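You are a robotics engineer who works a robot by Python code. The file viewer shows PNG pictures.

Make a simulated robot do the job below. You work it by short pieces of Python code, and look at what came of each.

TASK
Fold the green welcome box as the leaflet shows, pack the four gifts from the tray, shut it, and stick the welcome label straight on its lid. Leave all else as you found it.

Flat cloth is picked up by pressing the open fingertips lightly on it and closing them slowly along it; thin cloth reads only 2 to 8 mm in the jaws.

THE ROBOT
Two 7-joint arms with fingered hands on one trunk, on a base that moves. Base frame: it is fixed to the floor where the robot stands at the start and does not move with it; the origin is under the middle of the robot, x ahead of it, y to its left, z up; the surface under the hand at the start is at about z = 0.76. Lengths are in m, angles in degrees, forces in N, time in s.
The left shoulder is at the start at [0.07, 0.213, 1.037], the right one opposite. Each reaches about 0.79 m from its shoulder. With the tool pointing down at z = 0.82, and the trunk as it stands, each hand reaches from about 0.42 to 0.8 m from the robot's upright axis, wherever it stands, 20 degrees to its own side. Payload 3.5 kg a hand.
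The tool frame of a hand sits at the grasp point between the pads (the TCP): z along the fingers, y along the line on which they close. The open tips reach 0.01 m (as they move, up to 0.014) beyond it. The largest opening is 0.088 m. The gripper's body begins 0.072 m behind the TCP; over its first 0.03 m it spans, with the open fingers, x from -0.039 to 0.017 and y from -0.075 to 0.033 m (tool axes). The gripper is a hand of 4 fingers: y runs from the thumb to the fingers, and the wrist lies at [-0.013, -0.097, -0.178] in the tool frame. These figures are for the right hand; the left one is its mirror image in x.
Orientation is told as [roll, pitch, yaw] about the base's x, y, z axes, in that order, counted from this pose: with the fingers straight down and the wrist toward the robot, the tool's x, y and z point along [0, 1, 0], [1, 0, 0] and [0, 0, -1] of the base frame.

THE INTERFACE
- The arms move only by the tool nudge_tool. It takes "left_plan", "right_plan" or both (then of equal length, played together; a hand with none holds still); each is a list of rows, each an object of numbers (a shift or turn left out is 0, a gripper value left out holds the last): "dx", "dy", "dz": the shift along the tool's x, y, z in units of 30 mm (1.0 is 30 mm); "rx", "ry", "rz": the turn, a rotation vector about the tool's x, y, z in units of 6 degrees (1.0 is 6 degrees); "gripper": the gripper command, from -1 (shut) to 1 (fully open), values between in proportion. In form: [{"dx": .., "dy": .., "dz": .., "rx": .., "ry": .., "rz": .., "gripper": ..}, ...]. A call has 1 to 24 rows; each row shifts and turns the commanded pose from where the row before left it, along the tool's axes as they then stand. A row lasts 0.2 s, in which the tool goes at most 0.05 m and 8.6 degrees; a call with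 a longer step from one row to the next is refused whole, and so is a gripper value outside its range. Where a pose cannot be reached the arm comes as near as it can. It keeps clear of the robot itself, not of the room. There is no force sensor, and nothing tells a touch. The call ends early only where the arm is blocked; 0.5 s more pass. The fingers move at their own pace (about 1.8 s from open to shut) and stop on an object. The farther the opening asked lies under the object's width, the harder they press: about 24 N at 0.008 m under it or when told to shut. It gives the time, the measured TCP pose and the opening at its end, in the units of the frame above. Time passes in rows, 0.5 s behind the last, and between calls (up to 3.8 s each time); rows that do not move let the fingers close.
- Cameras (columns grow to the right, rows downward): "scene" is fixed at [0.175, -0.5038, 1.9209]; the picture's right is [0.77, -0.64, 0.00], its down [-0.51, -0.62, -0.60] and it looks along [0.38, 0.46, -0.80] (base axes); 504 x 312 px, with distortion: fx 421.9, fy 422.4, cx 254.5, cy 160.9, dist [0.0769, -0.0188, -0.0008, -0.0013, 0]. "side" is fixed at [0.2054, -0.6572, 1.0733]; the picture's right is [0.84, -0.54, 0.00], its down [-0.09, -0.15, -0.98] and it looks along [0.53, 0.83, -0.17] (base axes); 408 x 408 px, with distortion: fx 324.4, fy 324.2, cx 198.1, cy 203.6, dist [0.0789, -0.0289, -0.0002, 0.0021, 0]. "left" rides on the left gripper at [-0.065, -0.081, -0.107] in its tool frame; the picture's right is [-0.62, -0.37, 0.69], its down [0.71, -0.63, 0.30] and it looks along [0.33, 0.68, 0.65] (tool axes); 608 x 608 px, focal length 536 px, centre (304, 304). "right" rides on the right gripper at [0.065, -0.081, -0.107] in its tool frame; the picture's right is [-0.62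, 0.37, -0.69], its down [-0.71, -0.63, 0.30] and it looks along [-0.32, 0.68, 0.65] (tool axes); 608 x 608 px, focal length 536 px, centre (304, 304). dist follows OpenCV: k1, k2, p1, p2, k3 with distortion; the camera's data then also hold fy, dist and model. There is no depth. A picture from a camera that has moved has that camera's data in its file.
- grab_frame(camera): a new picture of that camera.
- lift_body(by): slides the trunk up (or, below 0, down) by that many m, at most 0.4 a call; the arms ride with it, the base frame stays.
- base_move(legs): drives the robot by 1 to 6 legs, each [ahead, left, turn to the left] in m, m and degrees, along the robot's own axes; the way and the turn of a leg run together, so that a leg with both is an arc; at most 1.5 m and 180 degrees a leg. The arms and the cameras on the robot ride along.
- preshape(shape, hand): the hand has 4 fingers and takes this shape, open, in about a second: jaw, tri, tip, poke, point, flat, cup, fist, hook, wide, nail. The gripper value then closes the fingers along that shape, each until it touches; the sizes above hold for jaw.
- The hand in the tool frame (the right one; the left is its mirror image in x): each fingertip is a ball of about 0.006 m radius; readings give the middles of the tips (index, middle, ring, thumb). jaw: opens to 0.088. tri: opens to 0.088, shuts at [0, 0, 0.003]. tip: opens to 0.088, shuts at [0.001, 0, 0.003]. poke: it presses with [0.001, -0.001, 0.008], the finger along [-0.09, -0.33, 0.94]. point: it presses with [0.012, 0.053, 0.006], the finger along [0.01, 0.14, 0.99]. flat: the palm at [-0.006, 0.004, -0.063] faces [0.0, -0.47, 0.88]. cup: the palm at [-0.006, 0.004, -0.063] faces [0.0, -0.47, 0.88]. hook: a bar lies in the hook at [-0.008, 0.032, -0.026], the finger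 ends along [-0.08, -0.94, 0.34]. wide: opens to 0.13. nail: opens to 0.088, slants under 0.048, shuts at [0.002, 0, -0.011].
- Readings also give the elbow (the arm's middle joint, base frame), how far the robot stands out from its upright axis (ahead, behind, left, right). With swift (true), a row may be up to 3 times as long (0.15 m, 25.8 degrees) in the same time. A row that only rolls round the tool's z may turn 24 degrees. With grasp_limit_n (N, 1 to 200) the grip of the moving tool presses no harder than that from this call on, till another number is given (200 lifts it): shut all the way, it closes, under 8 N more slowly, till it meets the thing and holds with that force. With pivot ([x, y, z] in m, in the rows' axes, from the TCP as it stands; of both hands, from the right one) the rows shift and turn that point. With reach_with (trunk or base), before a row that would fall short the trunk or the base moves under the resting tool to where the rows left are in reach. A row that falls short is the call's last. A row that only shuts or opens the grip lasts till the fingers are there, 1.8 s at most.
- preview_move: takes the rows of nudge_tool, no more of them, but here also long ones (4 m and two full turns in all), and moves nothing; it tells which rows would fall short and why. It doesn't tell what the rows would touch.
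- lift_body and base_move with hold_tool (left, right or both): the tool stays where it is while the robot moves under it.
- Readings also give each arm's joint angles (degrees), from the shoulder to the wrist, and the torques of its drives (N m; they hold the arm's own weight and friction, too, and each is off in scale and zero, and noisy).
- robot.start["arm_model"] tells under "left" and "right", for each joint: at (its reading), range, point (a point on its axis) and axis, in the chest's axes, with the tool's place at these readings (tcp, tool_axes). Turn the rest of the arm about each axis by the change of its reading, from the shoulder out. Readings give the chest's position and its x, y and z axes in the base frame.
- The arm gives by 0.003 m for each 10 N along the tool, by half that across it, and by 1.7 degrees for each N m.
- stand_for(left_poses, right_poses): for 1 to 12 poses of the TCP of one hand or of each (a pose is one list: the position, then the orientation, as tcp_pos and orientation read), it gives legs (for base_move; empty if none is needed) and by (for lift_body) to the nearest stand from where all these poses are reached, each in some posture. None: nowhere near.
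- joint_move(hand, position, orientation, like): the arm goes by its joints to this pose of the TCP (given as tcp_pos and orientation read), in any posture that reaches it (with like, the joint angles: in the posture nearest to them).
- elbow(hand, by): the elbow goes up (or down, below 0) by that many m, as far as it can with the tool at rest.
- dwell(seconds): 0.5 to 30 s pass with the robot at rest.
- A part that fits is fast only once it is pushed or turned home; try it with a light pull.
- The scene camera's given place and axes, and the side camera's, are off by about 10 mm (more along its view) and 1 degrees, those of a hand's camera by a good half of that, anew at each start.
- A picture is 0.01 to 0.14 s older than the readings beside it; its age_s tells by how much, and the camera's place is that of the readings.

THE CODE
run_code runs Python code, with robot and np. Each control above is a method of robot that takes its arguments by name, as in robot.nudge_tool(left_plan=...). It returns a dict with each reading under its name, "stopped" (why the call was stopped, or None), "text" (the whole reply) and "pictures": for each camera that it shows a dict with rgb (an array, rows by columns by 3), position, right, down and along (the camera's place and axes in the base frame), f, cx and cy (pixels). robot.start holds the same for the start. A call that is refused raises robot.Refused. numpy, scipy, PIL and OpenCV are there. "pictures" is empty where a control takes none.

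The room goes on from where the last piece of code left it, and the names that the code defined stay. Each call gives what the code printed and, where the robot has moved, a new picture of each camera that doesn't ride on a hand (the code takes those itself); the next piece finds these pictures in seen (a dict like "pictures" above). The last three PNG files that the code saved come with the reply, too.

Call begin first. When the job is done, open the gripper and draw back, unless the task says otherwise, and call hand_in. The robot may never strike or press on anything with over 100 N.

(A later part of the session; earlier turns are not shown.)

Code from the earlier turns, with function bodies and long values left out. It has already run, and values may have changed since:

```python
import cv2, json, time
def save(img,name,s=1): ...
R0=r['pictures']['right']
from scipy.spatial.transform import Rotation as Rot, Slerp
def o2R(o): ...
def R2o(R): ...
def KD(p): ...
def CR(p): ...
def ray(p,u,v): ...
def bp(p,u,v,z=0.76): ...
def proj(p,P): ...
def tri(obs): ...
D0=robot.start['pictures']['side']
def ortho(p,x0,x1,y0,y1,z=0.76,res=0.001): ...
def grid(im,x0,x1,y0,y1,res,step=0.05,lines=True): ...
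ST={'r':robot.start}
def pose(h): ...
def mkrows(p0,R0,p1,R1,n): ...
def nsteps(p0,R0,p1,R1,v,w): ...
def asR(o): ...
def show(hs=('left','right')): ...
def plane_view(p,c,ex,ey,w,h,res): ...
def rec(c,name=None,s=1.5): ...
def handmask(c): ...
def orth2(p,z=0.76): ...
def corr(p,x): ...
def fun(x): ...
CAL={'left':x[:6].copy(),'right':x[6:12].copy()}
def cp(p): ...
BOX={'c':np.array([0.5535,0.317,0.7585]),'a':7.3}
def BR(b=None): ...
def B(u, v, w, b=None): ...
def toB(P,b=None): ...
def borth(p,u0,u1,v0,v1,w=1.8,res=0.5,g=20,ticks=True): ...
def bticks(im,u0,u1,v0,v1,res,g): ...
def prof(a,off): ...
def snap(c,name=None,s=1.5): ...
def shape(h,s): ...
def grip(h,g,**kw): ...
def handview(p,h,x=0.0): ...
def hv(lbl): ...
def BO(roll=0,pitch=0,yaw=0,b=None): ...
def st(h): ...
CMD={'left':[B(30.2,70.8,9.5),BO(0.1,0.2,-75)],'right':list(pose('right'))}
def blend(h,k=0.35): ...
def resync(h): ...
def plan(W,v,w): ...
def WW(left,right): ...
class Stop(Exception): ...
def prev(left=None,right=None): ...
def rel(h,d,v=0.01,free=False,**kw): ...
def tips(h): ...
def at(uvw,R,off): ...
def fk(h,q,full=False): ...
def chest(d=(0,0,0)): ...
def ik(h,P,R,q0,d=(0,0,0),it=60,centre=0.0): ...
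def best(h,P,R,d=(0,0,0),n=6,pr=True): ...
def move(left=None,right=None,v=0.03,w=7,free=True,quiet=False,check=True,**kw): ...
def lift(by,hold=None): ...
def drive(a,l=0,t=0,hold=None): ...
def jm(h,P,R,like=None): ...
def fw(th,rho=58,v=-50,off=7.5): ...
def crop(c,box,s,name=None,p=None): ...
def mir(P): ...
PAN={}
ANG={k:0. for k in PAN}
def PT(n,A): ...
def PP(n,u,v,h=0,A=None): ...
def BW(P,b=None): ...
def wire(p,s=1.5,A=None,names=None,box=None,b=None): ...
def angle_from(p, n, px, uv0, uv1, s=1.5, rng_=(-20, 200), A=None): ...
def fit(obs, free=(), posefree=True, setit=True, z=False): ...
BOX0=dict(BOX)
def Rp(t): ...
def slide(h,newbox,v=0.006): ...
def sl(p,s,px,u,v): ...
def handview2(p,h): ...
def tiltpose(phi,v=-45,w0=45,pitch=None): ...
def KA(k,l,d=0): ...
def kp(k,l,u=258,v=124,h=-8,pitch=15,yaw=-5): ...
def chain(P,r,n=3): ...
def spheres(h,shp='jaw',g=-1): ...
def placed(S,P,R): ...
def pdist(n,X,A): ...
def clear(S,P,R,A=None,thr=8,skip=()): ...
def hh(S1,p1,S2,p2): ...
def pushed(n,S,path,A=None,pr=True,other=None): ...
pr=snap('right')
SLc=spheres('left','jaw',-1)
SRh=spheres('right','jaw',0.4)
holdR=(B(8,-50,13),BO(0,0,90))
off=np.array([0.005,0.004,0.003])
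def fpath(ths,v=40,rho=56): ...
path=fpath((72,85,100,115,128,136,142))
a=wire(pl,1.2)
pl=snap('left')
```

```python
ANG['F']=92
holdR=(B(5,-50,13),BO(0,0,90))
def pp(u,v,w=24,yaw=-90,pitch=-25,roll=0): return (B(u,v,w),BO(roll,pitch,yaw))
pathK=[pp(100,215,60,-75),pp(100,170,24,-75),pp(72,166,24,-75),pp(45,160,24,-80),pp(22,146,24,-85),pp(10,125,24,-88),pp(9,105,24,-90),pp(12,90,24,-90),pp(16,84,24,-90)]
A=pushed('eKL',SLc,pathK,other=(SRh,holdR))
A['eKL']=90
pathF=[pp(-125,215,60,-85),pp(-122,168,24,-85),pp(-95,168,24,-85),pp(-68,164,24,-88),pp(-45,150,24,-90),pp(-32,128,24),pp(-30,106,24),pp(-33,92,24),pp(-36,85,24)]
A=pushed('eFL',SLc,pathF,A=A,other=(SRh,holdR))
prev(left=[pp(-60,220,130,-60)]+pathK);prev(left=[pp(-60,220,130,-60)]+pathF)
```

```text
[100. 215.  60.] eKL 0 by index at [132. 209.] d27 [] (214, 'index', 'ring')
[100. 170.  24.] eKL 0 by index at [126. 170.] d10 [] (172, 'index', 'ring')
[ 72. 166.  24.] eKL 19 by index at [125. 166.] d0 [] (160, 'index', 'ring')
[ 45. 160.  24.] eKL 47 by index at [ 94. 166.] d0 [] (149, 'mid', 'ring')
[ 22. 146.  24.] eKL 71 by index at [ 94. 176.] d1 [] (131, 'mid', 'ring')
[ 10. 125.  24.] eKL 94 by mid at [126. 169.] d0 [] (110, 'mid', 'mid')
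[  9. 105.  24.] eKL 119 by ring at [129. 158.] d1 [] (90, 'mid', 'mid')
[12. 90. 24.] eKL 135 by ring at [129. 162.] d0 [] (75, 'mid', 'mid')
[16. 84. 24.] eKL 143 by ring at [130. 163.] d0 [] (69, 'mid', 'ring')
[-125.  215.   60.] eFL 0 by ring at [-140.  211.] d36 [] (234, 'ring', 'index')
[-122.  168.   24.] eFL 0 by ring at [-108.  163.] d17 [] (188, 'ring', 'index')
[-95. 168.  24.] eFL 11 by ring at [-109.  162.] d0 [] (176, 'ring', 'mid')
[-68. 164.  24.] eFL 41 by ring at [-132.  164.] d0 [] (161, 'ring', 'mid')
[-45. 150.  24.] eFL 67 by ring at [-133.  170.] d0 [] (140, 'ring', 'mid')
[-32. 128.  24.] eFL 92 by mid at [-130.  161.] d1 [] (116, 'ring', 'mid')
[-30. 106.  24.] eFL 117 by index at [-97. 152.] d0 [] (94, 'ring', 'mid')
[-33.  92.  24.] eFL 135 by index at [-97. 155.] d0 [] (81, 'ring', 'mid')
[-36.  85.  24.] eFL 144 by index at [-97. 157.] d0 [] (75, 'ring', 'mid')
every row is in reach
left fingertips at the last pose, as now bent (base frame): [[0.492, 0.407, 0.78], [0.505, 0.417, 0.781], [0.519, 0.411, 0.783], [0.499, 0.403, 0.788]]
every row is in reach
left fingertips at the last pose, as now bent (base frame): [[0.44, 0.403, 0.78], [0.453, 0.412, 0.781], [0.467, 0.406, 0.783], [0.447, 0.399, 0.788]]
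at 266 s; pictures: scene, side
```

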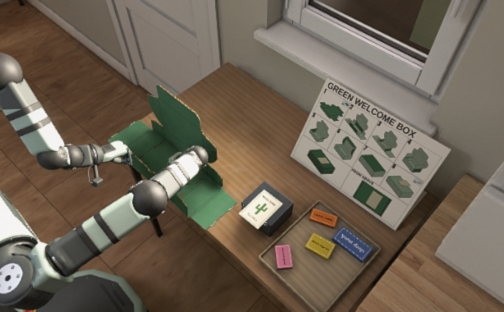

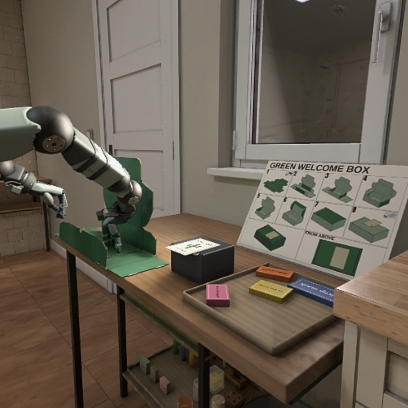

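```python
move(left=[(B(-100,130,140),BO(0,-10,-30)),pp(-40,230,130,-60),pp(100,220,100,-75),pathK[0]])
move(left=pathK[1],v=0.012)
move(left=pathK[2:6],v=0.007,free=False)
ANG['eKL']=92;a=wire(snap('right'),0.9);a2=wire(snap('left'),0.9)
move(left=pathK[6:8],v=0.006,free=False)
ANG['eKL']=133;b=wire(snap('right'),0.9);b2=wire(snap('left'),0.9)
move(left=[pp(9,105),pp(10,125),pp(14,165,30)],v=0.008,free=False)
ANG['eKL']=90;c=wire(snap('right'),0.9);c2=wire(snap('left'),0.9)
save(np.vstack([np.hstack([a,b,c]),np.hstack([a2,b2,c2])]),'a.png')
```

```text
l [ 99.  215.   61.8] [ -0.2 -25.1 -75. ] err [-1.  -0.   1.8] 0.2deg gap 0.0 tq [11.86, 2.68, 1.57, -2.93, -1.09]
l [100.  168.7  22.5] [ -0.2 -25.1 -75. ] err [ 0.  -1.3 -1.5] 0.2deg gap 0.0 tq [11.76, 2.65, 1.91, -2.96, -1.15]
l [  9.6 123.1  24.5] [  0.  -25.1 -88.1] err [-0.4 -1.9  0.5] 0.1deg gap 0.0 tq [10.37, 0.54, 3.56, -1.89, -1.38]
l [11.7 90.3 22.3] [ -0.3 -25.1 -89.8] err [-0.3  0.3 -1.7] 0.3deg gap 0.0 tq [11.21, 1.16, 3.31, -1.71, -1.29]
l [ 13.  164.9  29.9] [ -0.3 -25.1 -89.8] err [-1.  -0.1 -0.1] 0.3deg gap 0.0 tq [10.34, 1.12, 3.24, -2.55, -1.15]
at 284 s; pictures: scene, side, a.png
```

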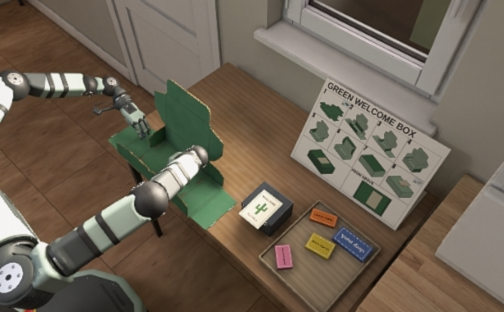

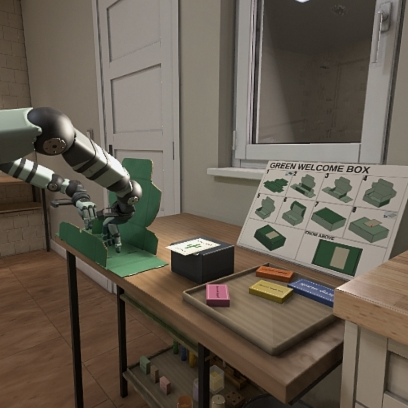

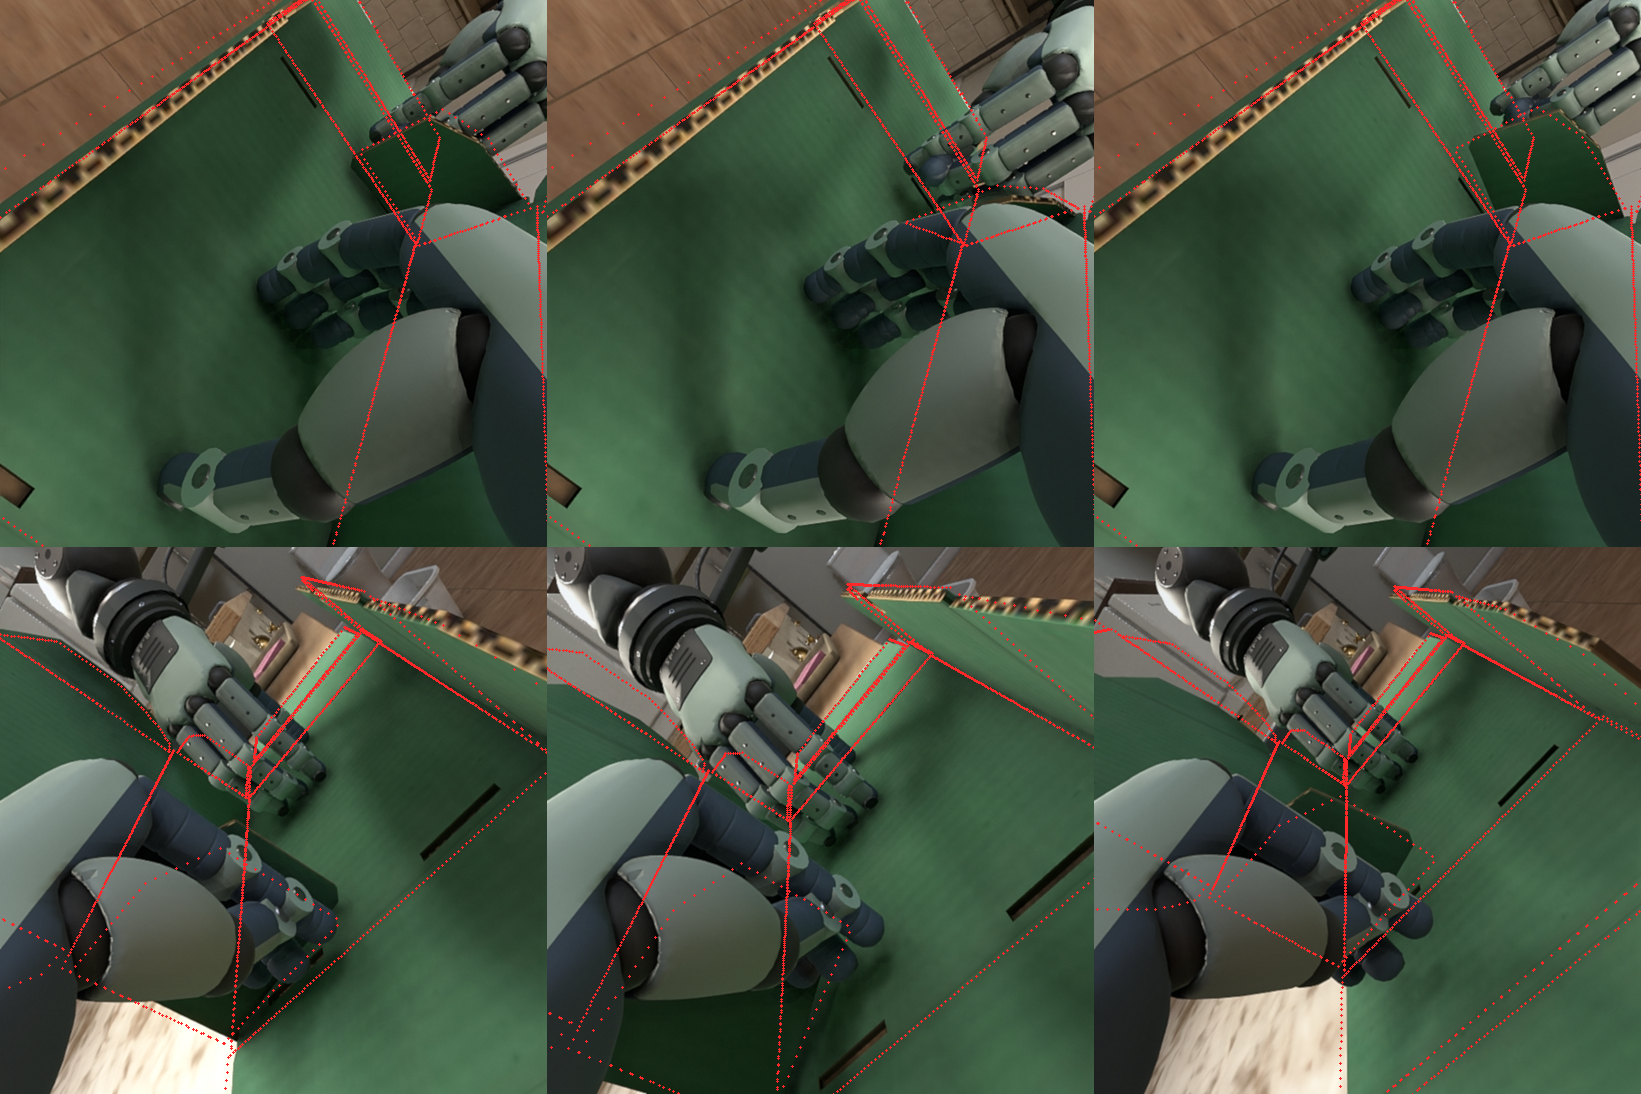

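```python
move(left=[pp(-10,215,50),pp(-60,220,70,-85),pathF[0]])
move(left=pathF[1],v=0.012)
move(left=pathF[2:6],v=0.007,free=False)
move(left=[pathF[6],pp(-33,93)],v=0.006,free=False)
move(left=[pp(-30,106),pp(-30,125),pp(-25,165,35)],v=0.008,free=False)
move(left=(B(0,210,110),BO(0,5,-70)))
ANG['eFL']=90
pl=snap('left');pr=snap('right')
save(np.hstack([wire(pl,1.2),wire(pr,1.2)]),'a.png');
```

```text
l [-124.8  213.7   59.2] [  0.2 -25.1 -84.9] err [ 0.2 -1.3 -0.8] 0.3deg gap 0.0 tq [6.72, -4.4, 3.41, -0.75, -1.08]
l [-120.7  167.4   24.6] [  0.1 -25.1 -84.9] err [ 1.3 -0.6  0.6] 0.2deg gap 0.0 tq [7.16, -1.99, 3.27, -0.7, -1.35]
l [-33.8 132.1  25.3] [  0.  -25.3 -89.4] err [-1.8  4.1  1.3] 0.7deg gap 0.0 tq [10.11, -3.19, 4.91, -1.13, -1.88]
l [-33.6  96.2  25.7] [ -0.2 -25.  -90.1] err [-0.6  3.2  1.7] 0.2deg gap 0.0 tq [10.11, -0.62, 3.72, -2.52, -1.38]
l [-26.  163.8  35. ] [ -0.3 -24.9 -90.2] err [-1.  -1.2  0. ] 0.4deg gap 0.0 tq [9.33, -0.08, 3.2, -2.47, -1.19]
l [  1.  208.9 111.4] [  0.    5.  -70.1] err [ 1.  -1.1  1.4] 0.1deg gap 0.0 tq [9.32, -1.94, 2.59, -4.57, -0.82]
at 301 s; pictures: scene, side, a.png
```

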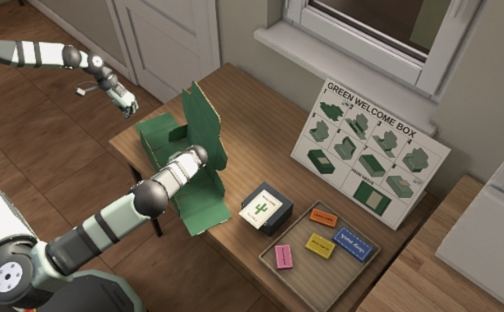

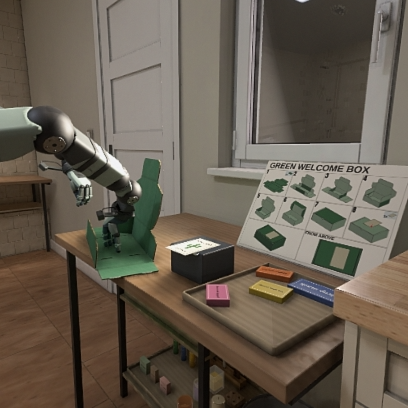

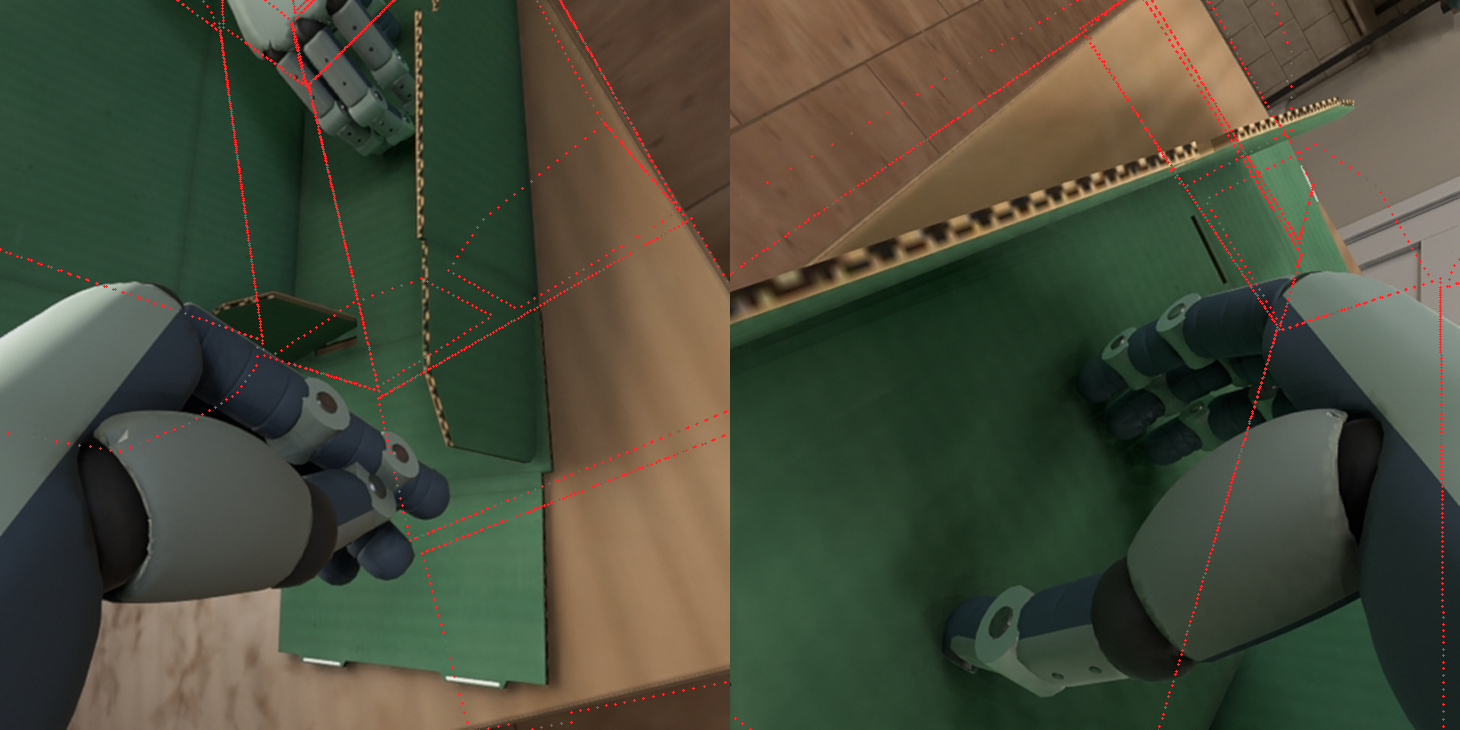

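```python
ANG['eFL']=0;BOX['a']-=20
fit([(pl,1.2,(279,651),'IL',(69,258.3,1)),(pl,1.2,(546,684),'IL',(-69,258.3,1)),(pl,1.2,(552,471),'SL',(-76,184.5,1)),(pr,1.2,(463,216),'base',(-54.5,110,1)),(pr,1.2,(494,283),'base',(-24,110,1)),
 (pl,1.2,(420,100),'F',(-143,-100),(-143,100)),(pl,1.2,(420,230),'F',(-143,-100),(-143,100)),(pl,1.2,(450,444),'eFL',(-126,182)),(pl,1.2,(270,293),'eKL',(126,182)),(pl,1.2,(356,320),'eKL',(79,182)),(pl,1.2,(205,120),'K',(144,-100,1),(144,100,1))],free=['F','K','eFL','eKL'])
print(toB(BOX['c'],BOX0));st('right')
save(np.hstack([wire(pl,1.0),wire(pr,1.0)]),'a.png');save(wire(snap('scene'),4,box=(90,60,320,260)),'b.png')
```

```text
shift(box frame) [30.9 -8.1  0. ] a -10.2 {'F': np.float64(97.2), 'K': np.float64(78.1), 'eFL': np.float64(2.6), 'eKL': np.float64(92.9)} res [-0.3 -0.5 -0.3  1.4 -1.7 -0.8 -3.1 -0.4 -1.5 -0.5 -0.3  0.3  0.1  1.   0.1  0.2  1.6 -0.2 -5.9]
[-36.5523  -2.1715   0.    ]
r [ -9.9 -34.3  14.3] [ -1.1  -0.3 106.8] tips [[5.2, 36.9, 4.4], [-9.0, 36.1, 2.4], [-22.5, 37.8, 2.0], [0.1, -35.9, 2.7]] tq [9.38, 0.22, -1.1, 0.31, 1.88, 0.26, -0.09]
at 303 s; pictures: a.png, b.png
```

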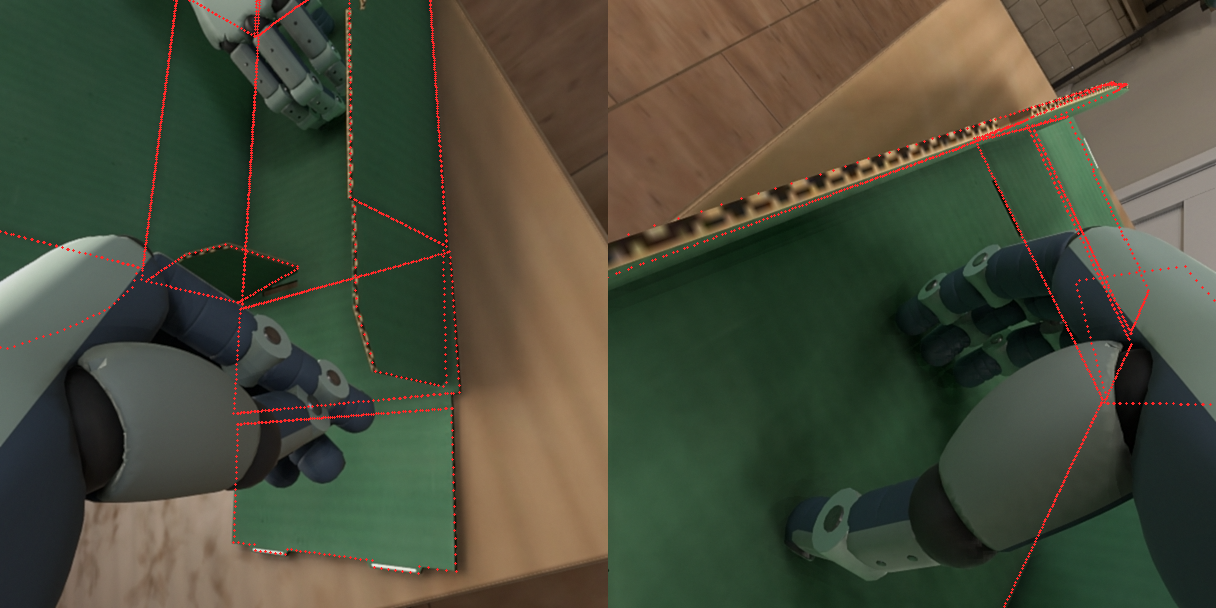

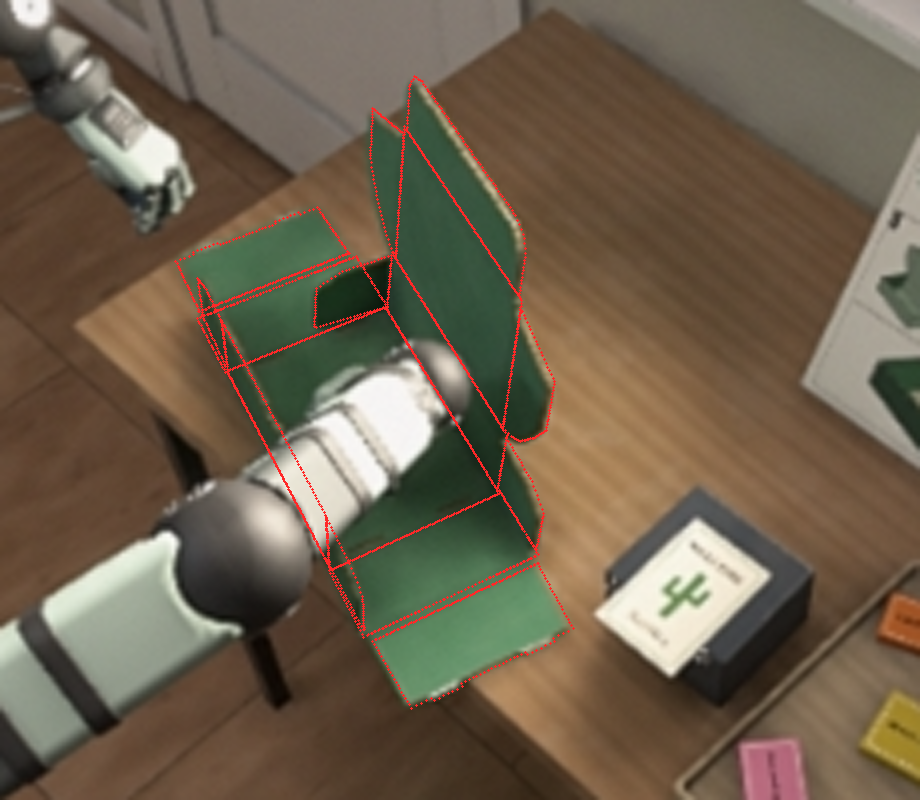

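```python
rel('right',[0,0,24],v=0.008,free=True)
SRo=spheres('right','jaw',1)
holdR=(B(-54,-20,10),BO(0,0,90));A=dict(ANG);A['F']=90;print(clear(SRo,*holdR,A=A,thr=15))
pathF=[pp(-125,215,60,-55,-33),pp(-112,176,20,-55,-33),pp(-88,172,20,-55,-33),pp(-66,166,20,-62,-33),pp(-45,152,20,-75,-33),pp(-30,128,20,-90,-30),pp(-28,106,20,-90,-28),pp(-31,90,20,-90,-26)]
pushed('eFL',SLc,pathF,A=A,other=(SRo,holdR))
move(right=[(B(-15,-25,32),BO(0,0,90),1.0)],v=0.01)
grip('right',1.0)
move(right=[(B(-54,-20,22),None)],v=0.006,free=False)
move(right=[(B(-54,-20,2),None)],v=0.006,free=False);st('right')
pl=snap('left');pr=snap('right');ANG['F']=90
save(np.hstack([wire(pl,1.0),wire(pr,1.0)]),'a.png')
```

```text
r [-11.7 -37.1  27.2] [ -0.1   0.1 106.5] err [-0.3 -0.5  0.2] 0.1deg gap 0.0638 tq [23.85, 0.64, 3.2, -4.04, -1.13]
['base/mid -1', 'F/thumb -0', 'table/mid 1']
[-125.  215.   60.] eFL 3 by ring at [-139.  223.] d48 [] (184, 'index', 'index')
[-112.  176.   20.] eFL 3 by ring at [-105.  184.] d11 ['table/thumb 7'] (137, 'index', 'index')
[-88. 172.  20.] eFL 14 by ring at [-105.  181.] d0 ['table/thumb 7'] (126, 'index', 'index')
[-66. 166.  20.] eFL 35 by ring at [-105.  179.] d1 ['SL/thumb 5', 'table/thumb 7'] (116, 'index', 'mid')
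[-45. 152.  20.] eFL 60 by ring at [-105.  178.] d1 ['SL/thumb 5', 'table/thumb 7'] (101, 'index', 'mid')
[-30. 128.  20.] eFL 90 by mid at [-102.  166.] d0 ['SL/thumb 5', 'table/thumb 7'] (76, 'mid', 'ring')
[-28. 106.  20.] eFL 116 by index at [-92. 154.] d0 ['base/thumb 5', 'eKL/ring 6', 'SL/thumb 6', 'table/thumb 8'] (55, 'mid', 'ring')
[-31.  90.  20.] eFL 135 by index at [-92. 159.] d0 ['base/thumb 6', 'table/thumb 8'] (38, 'mid', 'ring')
r [-13.2 -24.7  30.8] [-0.1 -0.1 90.2] err [ 1.8  0.3 -1.2] 0.2deg gap 0.0823 tq [23.96, 0.51, 3.79, -3.32, -1.09]
r [-55.1 -19.1  21.7] [-0.1 -0.1 90.2] err [-1.1  0.9 -0.3] 0.2deg gap 0.0823 tq [21.91, 1.38, 3.77, -2.53, -1.39]
r [-53.9 -17.8  11.3] [-0.6 -1.6 90.4] err [0.1 2.2 9.3] 1.7deg gap 0.0797 tq [9.05, -0.32, -0.42, -0.75, 2.03]
r [-53.9 -17.8  11.3] [-0.6 -1.6 90.4] tips [[5.7, 47.9, 2.6], [-8.0, 48.8, 2.5], [-23.0, 49.4, 0.1], [0.1, -52.1, 1.1]] tq [9.05, -0.32, -0.42, -0.75, 2.03, 0.12, -0.12]
at 312 s; pictures: scene, side, a.png
```

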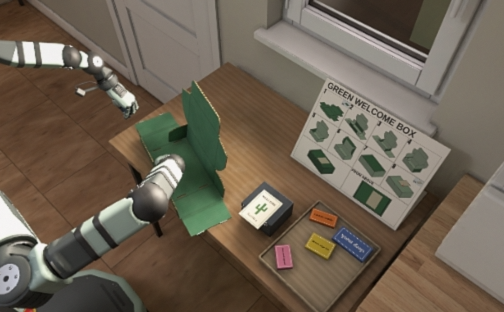

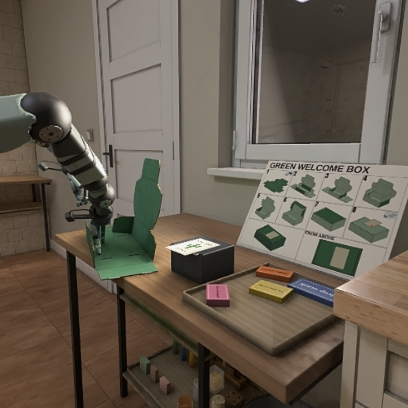

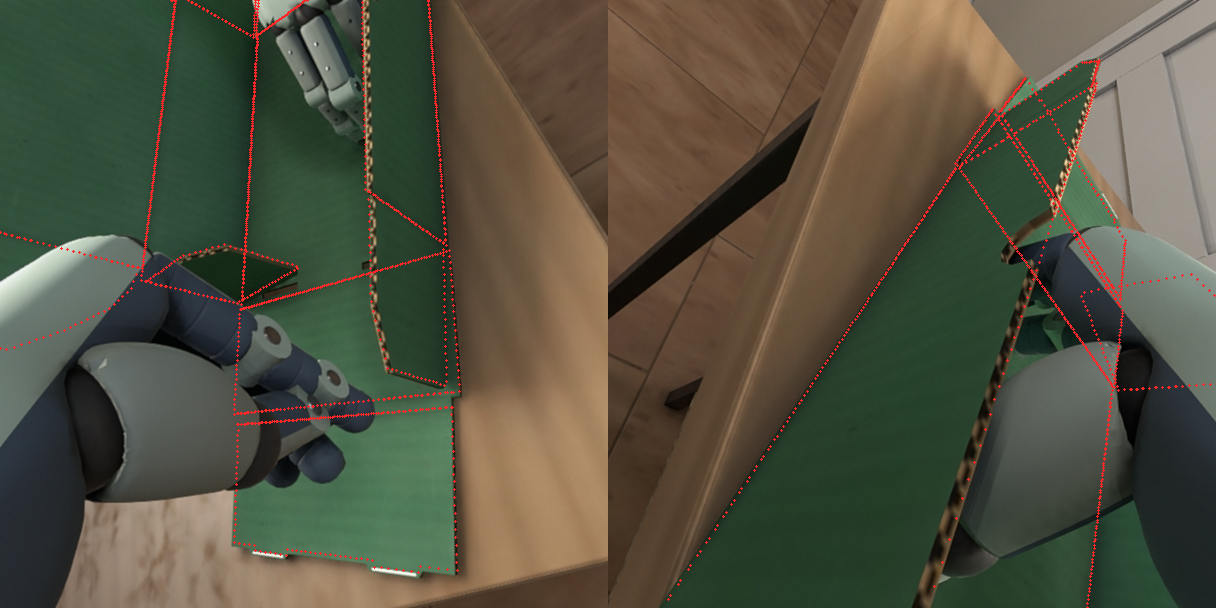

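```python
move(left=[pp(-70,230,110,-60,-20),pathF[0]])
move(left=pathF[1],v=0.012)
move(left=pathF[2:4],v=0.005,free=False)
ANG['eFL']=35;pr=snap('right');pl=snap('left')
save(np.hstack([wire(pl,1.0),wire(pr,1.0)]),'a.png')
```

```text
l [-127.   216.8   57.4] [ -0.2 -32.9 -54.9] err [-2.   1.8 -2.6] 0.2deg gap 0.0 tq [7.64, -1.26, 3.84, -1.34, -1.45]
l [-112.2  174.9   20.4] [ -0.1 -32.9 -55. ] err [-0.2 -1.1  0.4] 0.1deg gap 0.0 tq [8.23, 0.74, 3.29, -0.94, -1.47]
l [-65.6 166.8  21.2] [  0.1 -33.1 -61.9] err [0.4 0.8 1.2] 0.2deg gap 0.0 tq [9.98, 1.47, 3.38, -1.66, -1.46]
at 320 s; pictures: scene, side, a.png
```

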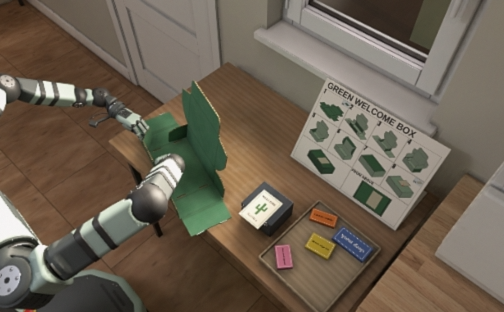

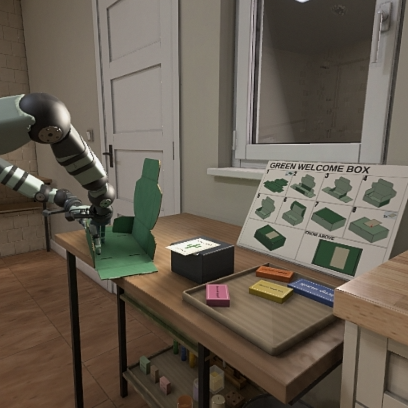

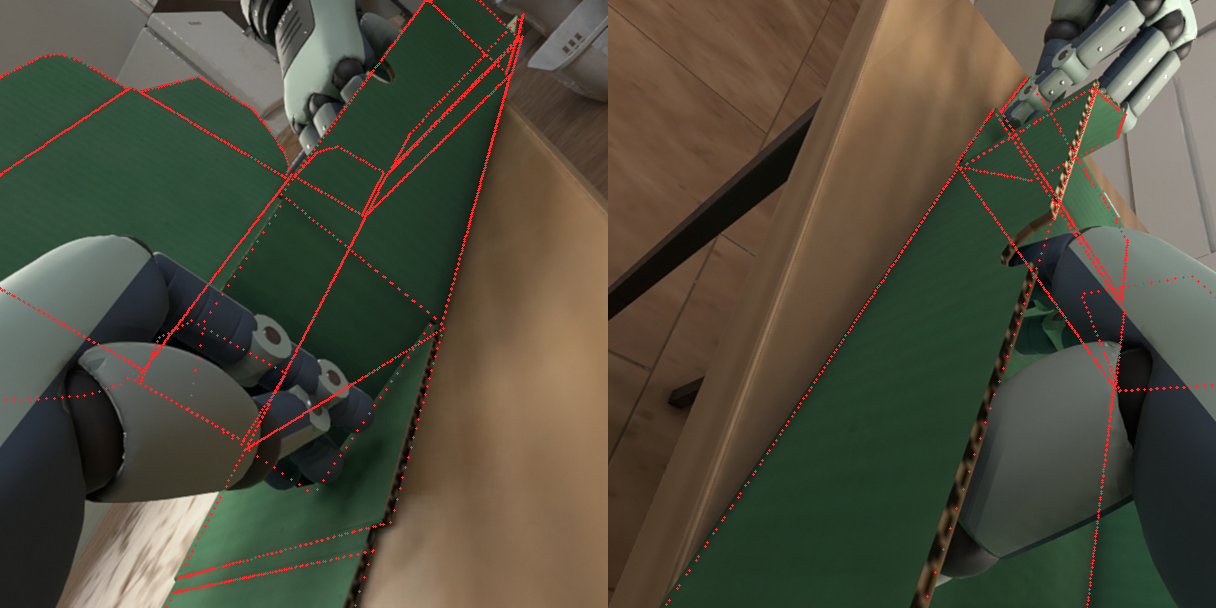

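```python
def dwell(s): ST['r']=robot.dwell(seconds=s)
move(left=pathF[4:],v=0.006,free=False);dwell(2)
move(left=[pp(-28,106,22),pp(-28,125,22),pp(-25,165,35)],v=0.008,free=False)
move(left=(B(0,200,120),BO(0,10,-65)))
ANG['eFL']=90
pl=snap('left');pr=snap('right')
save(np.hstack([wire(pl,1.2),wire(pr,1.2)]),'a.png');
```

```text
Traceback (most recent call last):
  File "code55", line 3, in <module>
    move(left=pathF[4:],v=0.006,free=False);dwell(2)
    ~~~~^^^^^^^^^^^^^^^^^^^^^^^^^^^^^^^^^^^
  File "code17", line 9, in move
    if 'fall short' in t: raise Stop('PREVIEW '+t[:420])
                          ^^^^^^^^^^^^^^^^^^^^^^^^^^^^^^
Stop: PREVIEW left hand would fall short: row 10 (row 10: the arm is stretched; short by 0.004 m and 2.0 degrees; another posture of the arm reaches the last pose; with reach_with the robot looks for a place from which the rows are in reach)
left fingertips at the last pose, as now bent (base frame): [[0.496, 0.404, 0.777], [0.513, 0.409, 0.777], [0.525, 0.399, 0.78], [0.503, 0.397, 0.784]]
at 322 s; pictures: scene, side
```

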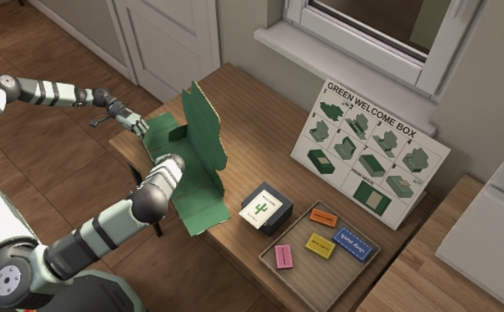

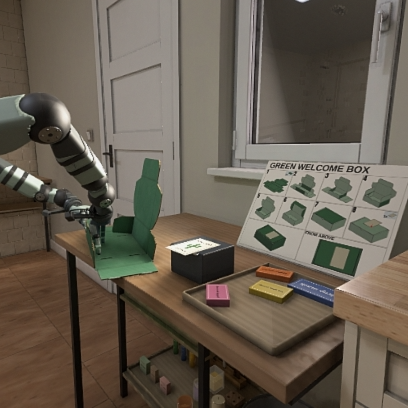

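```python
pathF2=[pp(-45,152,20,-68,-33),pp(-30,128,20,-74,-30),pp(-28,105,20,-74,-28),pp(-31,89,20,-74,-26)]
A=dict(ANG);A['eFL']=35;pushed('eFL',SLc,pathF2,A=A,other=(SRo,holdR))
move(left=pathF2,v=0.006,free=False);dwell(2)
move(left=[pp(-28,106,22,-74),pp(-28,125,22,-74),pp(-25,165,35,-74)],v=0.008,free=False)
move(left=(B(0,200,120),BO(0,10,-55)))
ANG['eFL']=90
pl=snap('left');pr=snap('right')
save(np.hstack([wire(pl,1.2),wire(pr,1.2)]),'a.png');
```

```text
[-45. 152.  20.] eFL 57 by ring at [-105.  180.] d0 ['SL/thumb 5', 'table/thumb 7'] (101, 'index', 'mid')
[-30. 128.  20.] eFL 87 by index at [-92. 154.] d0 ['SL/thumb 5', 'table/thumb 7'] (77, 'index', 'ring')
[-28. 105.  20.] eFL 117 by index at [-92. 157.] d0 ['base/thumb 5', 'eKL/ring 5', 'SL/thumb 7', 'table/thumb 8'] (54, 'index', 'ring')
[-31.  89.  20.] eFL 135 by index at [-92. 161.] d0 ['base/thumb 6', 'table/thumb 8'] (38, 'index', 'ring')
l [-30.6  90.1  18.4] [ -0.1 -26.2 -74.2] err [ 0.4  1.1 -1.6] 0.3deg gap 0.0 tq [10.79, 1.25, 3.06, -2.45, -1.37]
l [-25.6 166.1  36.1] [  0.  -24.9 -74.2] err [-0.6  1.1  1.1] 0.2deg gap 0.0 tq [11.34, 1.86, 2.22, -3.02, -1.04]
l [ -0.  201.7 122.6] [  0.   10.1 -55.1] err [-0.   1.7  2.6] 0.1deg gap 0.0 tq [11.94, 0.54, 0.83, -5.96, -0.69]
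at 336 s; pictures: scene, side, a.png
```

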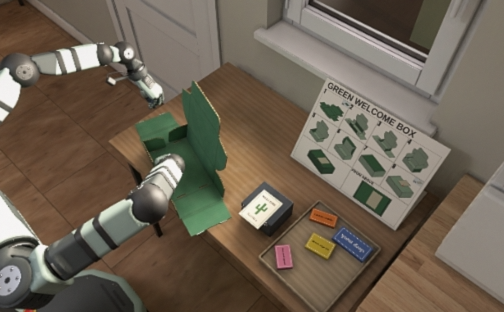

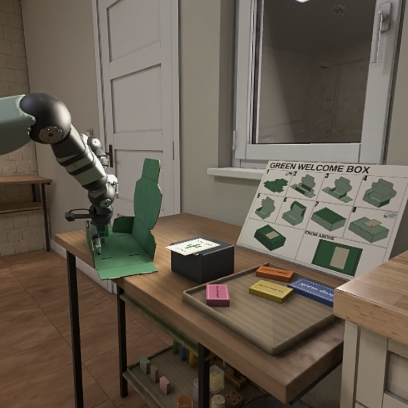

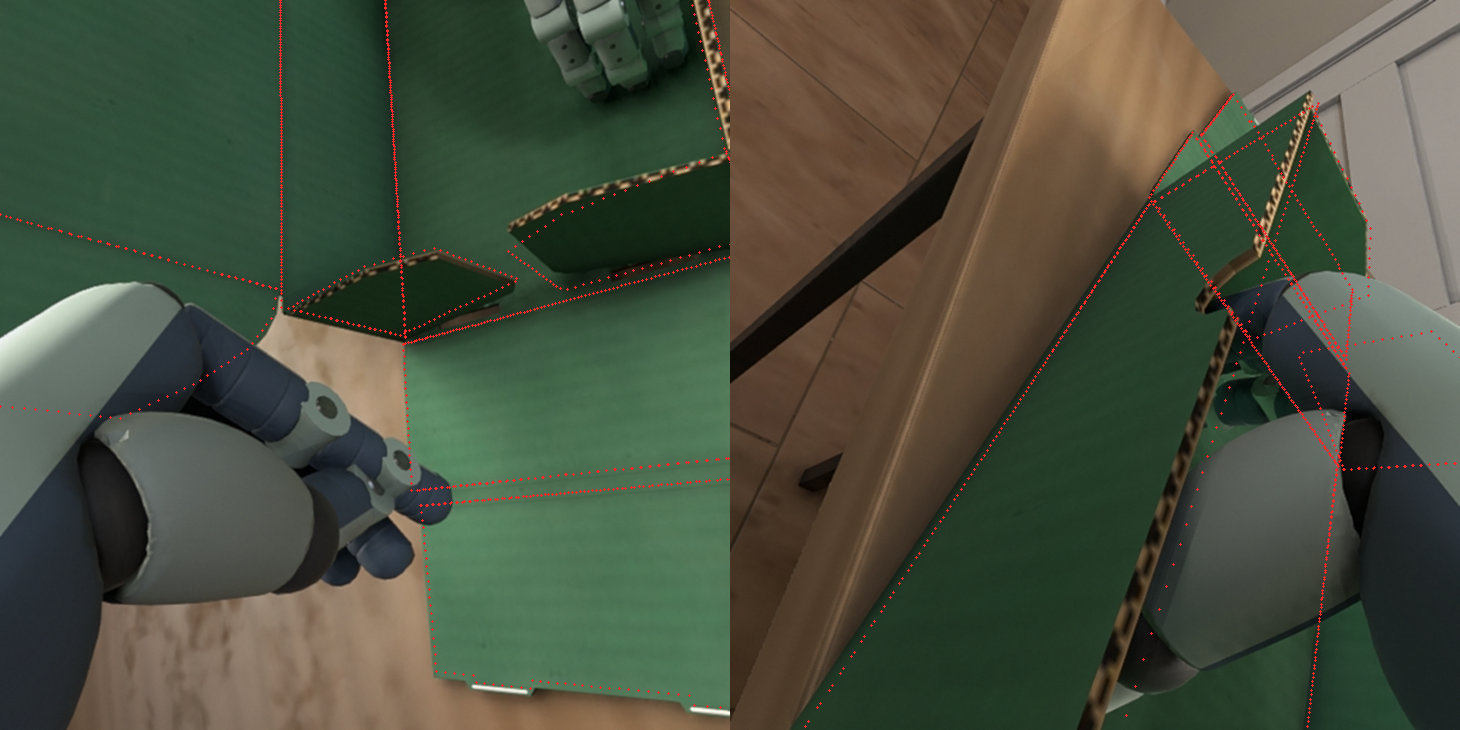

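```python
ANG['eFL']=95;ANG['eKL']=94
rel('right',[0,0,20],v=0.006,free=True)
move(right=[(B(-30,-20,30),None),(B(-25,-30,110),None)],v=0.012)
move(right=[(B(-40,-200,130),BO(0,-10,60),-1)])
drive(0.035,0.05,-8)
ANG['F']=94
move(left=[(B(-20,130,130),BO(0,0,-80),1.0),(B(-25,20,110),BO(0,0,-90))])
pl=snap('left');pr=snap('right')
save(np.hstack([wire(pl,1.2),wire(pr,1.2)]),'a.png');
def mp(p): 
    u,v,w=toB(p[0]);o=R2o(BR().T@p[1]);return (B(u,-v,w),BO(-o[0],o[1],-o[2]))
SRc=spheres('right','jaw',-1);SLo=spheres('left','jaw',1);holdL=mp(holdR)
pK=[pp(105,215,60,-75),pp(105,170,22,-75),pp(74,166,22,-75),pp(47,160,22,-80),pp(24,146,22,-85),pp(12,125,22,-88),pp(11,105,22,-90),pp(14,91,22,-90)]
pKR=[mp(p) for p in pK];pFR=[mp(p) for p in pathF[:4]+pathF2]
A=dict(ANG);A['F']=90;pushed('eKR',SRc,pKR,A=A,other=(SLo,holdL));prev(right=pKR);prev(right=pFR)
```

```text
r [-54.4 -19.5  21.4] [ 0.  0. 90.] err [-0.4  0.5 -0.6] 0.1deg gap 0.0865 tq [23.14, 0.43, 3.65, -2.71, -1.13]
r [-24.7 -31.8 108.9] [-0.  -0.1 90. ] err [ 0.3 -1.8 -1.1] 0.1deg gap 0.0866 tq [22.09, 0.98, 3.67, -3.48, -1.13]
r [ -41.4 -200.   129.9] [ -0.1 -10.1  59.7] err [-1.4  0.  -0.1] 0.4deg gap 0.043 tq [14.99, -3.21, 4.39, -2.69, -1.52]
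drive [-0.0303, 0.3152, -3.4] None []
l [-28.   20.1 112.3] [  0.2  -0.3 -90. ] err [-3.   0.1  2.3] 0.4deg gap 0.0824 tq [10.55, 2.33, 1.73, -4.55, -0.92]
[ 105. -215.   60.] eKR 0 by index at [ 136. -209.] d25 [] (211, 'index', 'ring')
[ 105. -170.   22.] eKR 0 by index at [ 141. -170.] d6 [] (174, 'index', 'ring')
[  74. -166.   22.] eKR 28 by index at [ 135. -168.] d1 ['SR/thumb 8'] (151, 'index', 'ring')
[  47. -160.   22.] eKR 50 by index at [ 129. -177.] d0 ['SR/thumb 8'] (130, 'index', 'ring')
[  24. -146.   22.] eKR 72 by mid at [ 117. -168.] d1 ['SR/thumb 8'] (107, 'index', 'ring')
[  12. -125.   22.] eKR 94 by mid at [ 114. -174.] d1 ['SR/thumb 8'] (83, 'index', 'ring')
[  11. -105.   22.] eKR 117 by ring at [  97. -160.] d1 ['base/thumb 8'] (65, 'index', 'ring')
[ 14. -91.  22.] eKR 132 by ring at [  98. -163.] d0 ['base/thumb 8'] (54, 'index', 'ring')
every row is in reach
right fingertips at the last pose, as now bent (base frame): [[0.512, 0.226, 0.779], [0.526, 0.218, 0.779], [0.539, 0.216, 0.781], [0.517, 0.22, 0.78]]
every row is in reach
right fingertips at the last pose, as now bent (base frame): [[0.471, 0.237, 0.777], [0.482, 0.225, 0.777], [0.494, 0.22, 0.779], [0.474, 0.23, 0.778]]
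at 351 s; pictures: scene, side, a.png
```

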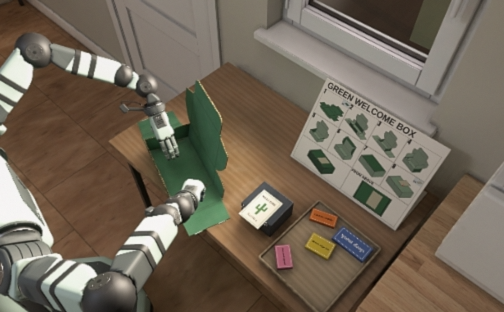

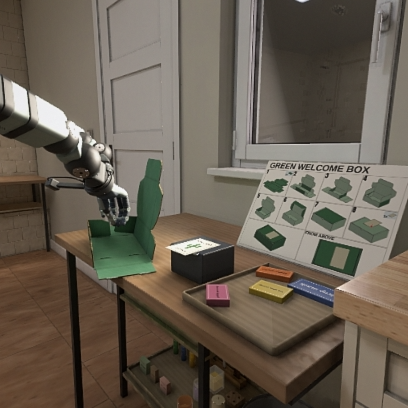

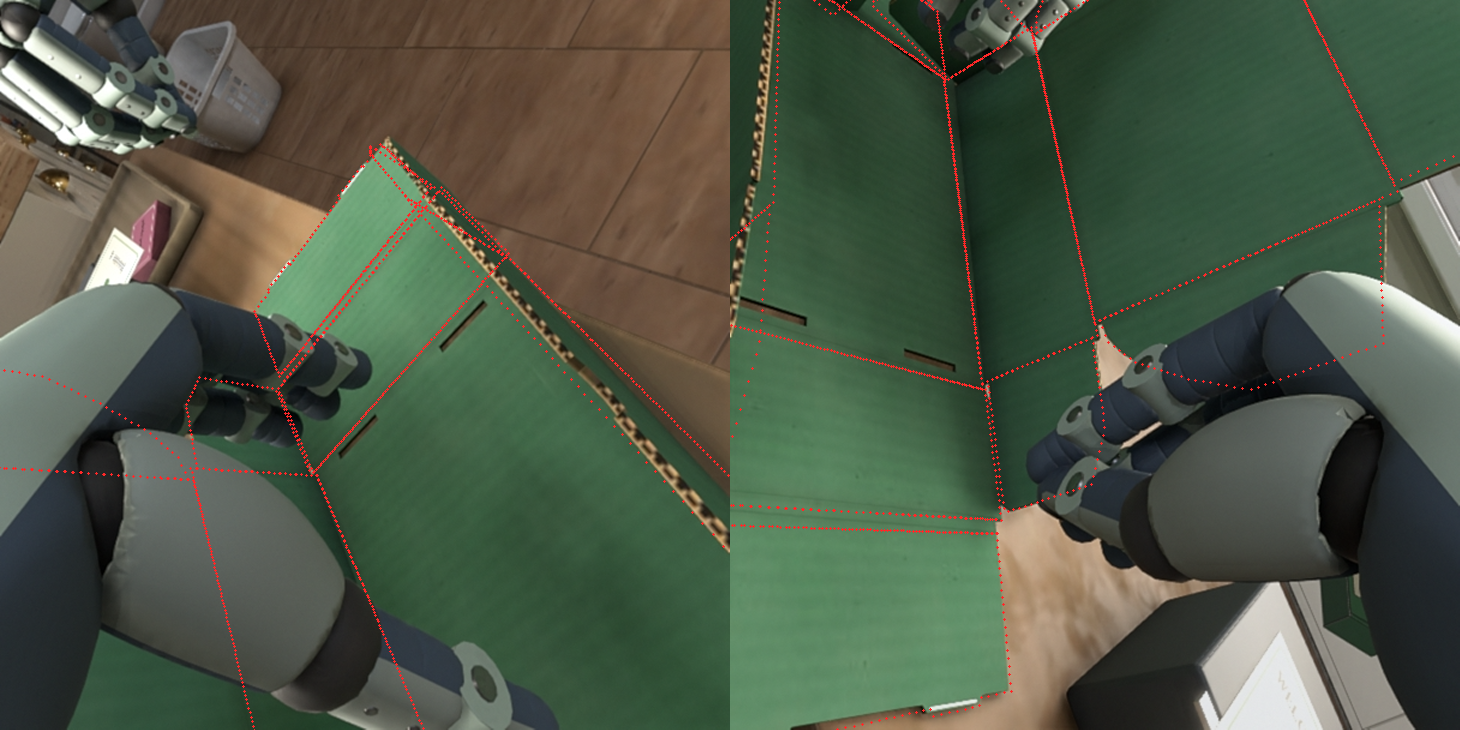

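```python
R0c=corr(R0,CAL['right'])
for n,a,b in (('farL',(107,291),(1020,288)),('farR',(275,430),(1144,329)),('nearR',(116,703),(930,394))):
    x,e=tri([(R0c,a[0]/1.5,a[1]/1.5),(D0,30+b[0]/6-.4,190+b[1]/6-.4)]);print(n,x,e,toB(x).round())
x,e=tri([(R0c,332/1.5,415/1.5),(D0,30+1224/6-.4,190+333/6-.4)]);print('disp farR top',x,e,toB(x).round())
move(left=[(B(-25,20,30),None)],v=0.015)
move(left=[(B(-54,20,22),None)],v=0.006,free=False)
move(left=[(B(-54,20,-4),None)],v=0.006,free=False)
```

```text
farL [0.6473 0.0248 0.841 ] [0.0011, 0.0011] [ 178. -258.   82.]
farR [ 0.6599 -0.0479  0.8397] [0.0012, 0.0012] [ 203. -327.   81.]
nearR [ 0.5509 -0.0649  0.8375] [0.0019, 0.0019] [  99. -363.   79.]
disp farR top [ 0.6891 -0.0623  0.8367] [0.0008, 0.0008] [ 235. -336.   78.]
l [-24.9  22.1  30.8] [  0.   -0.1 -90. ] err [0.1 2.1 0.8] 0.1deg gap 0.0824 tq [11.09, 1.78, 1.58, -3.77, -1.0]
l [-53.8  18.1  23.2] [  0.1  -0.1 -90. ] err [ 0.2 -1.9  1.2] 0.1deg gap 0.0824 tq [9.97, 2.12, 1.93, -3.81, -1.06]
l [-51.9  17.1  10.6] [  0.9  -1.9 -90.3] err [ 2.1 -2.9 14.6] 2.0deg gap 0.0805 tq [2.09, -0.87, -2.8, -0.26, 2.4]
at 356 s; pictures: scene, side
```

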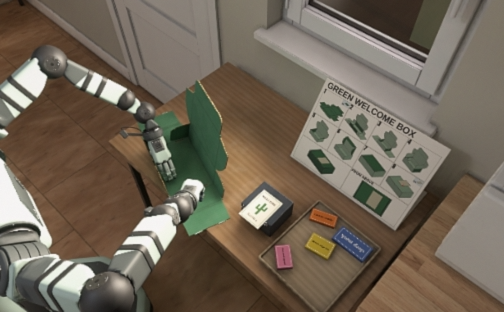

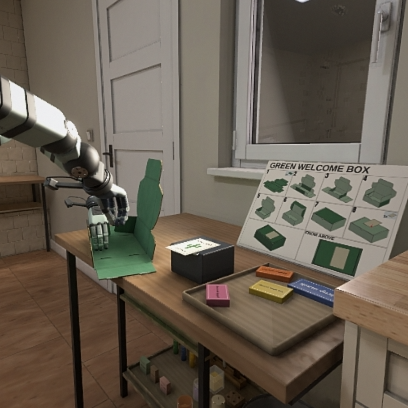

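```python
DISP={'c':np.array([0.6386,-0.0125,0.7585]),'a':9.0}
def dispclear(S,P,R):
    X=np.vstack(list(placed(S,P,R).values()));L=(BW(X[:,:3])-DISP['c'])@BR(DISP)*1000
    lo=np.array([-100,-60,0]);hi=np.array([50,58,82]);return round((np.linalg.norm(np.maximum(0,np.maximum(lo-L,L-hi)),axis=1)-X[:,3]).min())
pK=[pp(107,205,110,-70,-15),pp(107,176,26,-70,-17),pp(74,172,26,-70,-19),pp(47,162,24,-76,-24),pp(24,146,22,-85),pp(12,125,22,-88),pp(11,105,22,-90),pp(14,90,22,-90)]
pKR=[mp(p) for p in pK];ANG['F']=90
pushed('eKR',SRc,pKR,other=(SLo,holdL));print([dispclear(SRc,*p) for p in pKR])
```

```text
[ 107. -205.  110.] eKR 0 by index at [ 184. -199.] d53 [] (214, 'index', 'ring')
[ 107. -176.   26.] eKR 0 by index at [ 132. -172.] d9 [] (180, 'index', 'ring')
[  74. -172.   26.] eKR 24 by index at [ 139. -170.] d0 [] (156, 'index', 'ring')
[  47. -162.   24.] eKR 50 by index at [ 131. -178.] d1 [] (132, 'index', 'ring')
[  24. -146.   22.] eKR 72 by mid at [ 117. -168.] d1 ['SR/thumb 8'] (107, 'index', 'ring')
[  12. -125.   22.] eKR 94 by mid at [ 114. -174.] d1 ['SR/thumb 8'] (83, 'index', 'ring')
[  11. -105.   22.] eKR 117 by ring at [  97. -160.] d1 ['base/thumb 8'] (65, 'index', 'ring')
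[ 14. -90.  22.] eKR 133 by ring at [  98. -163.] d1 ['base/thumb 8'] (54, 'index', 'ring')
[43, 12, 11, 11, 19, 32, 30, 31]
at 356 s; pictures: none, as the robot has not moved
```

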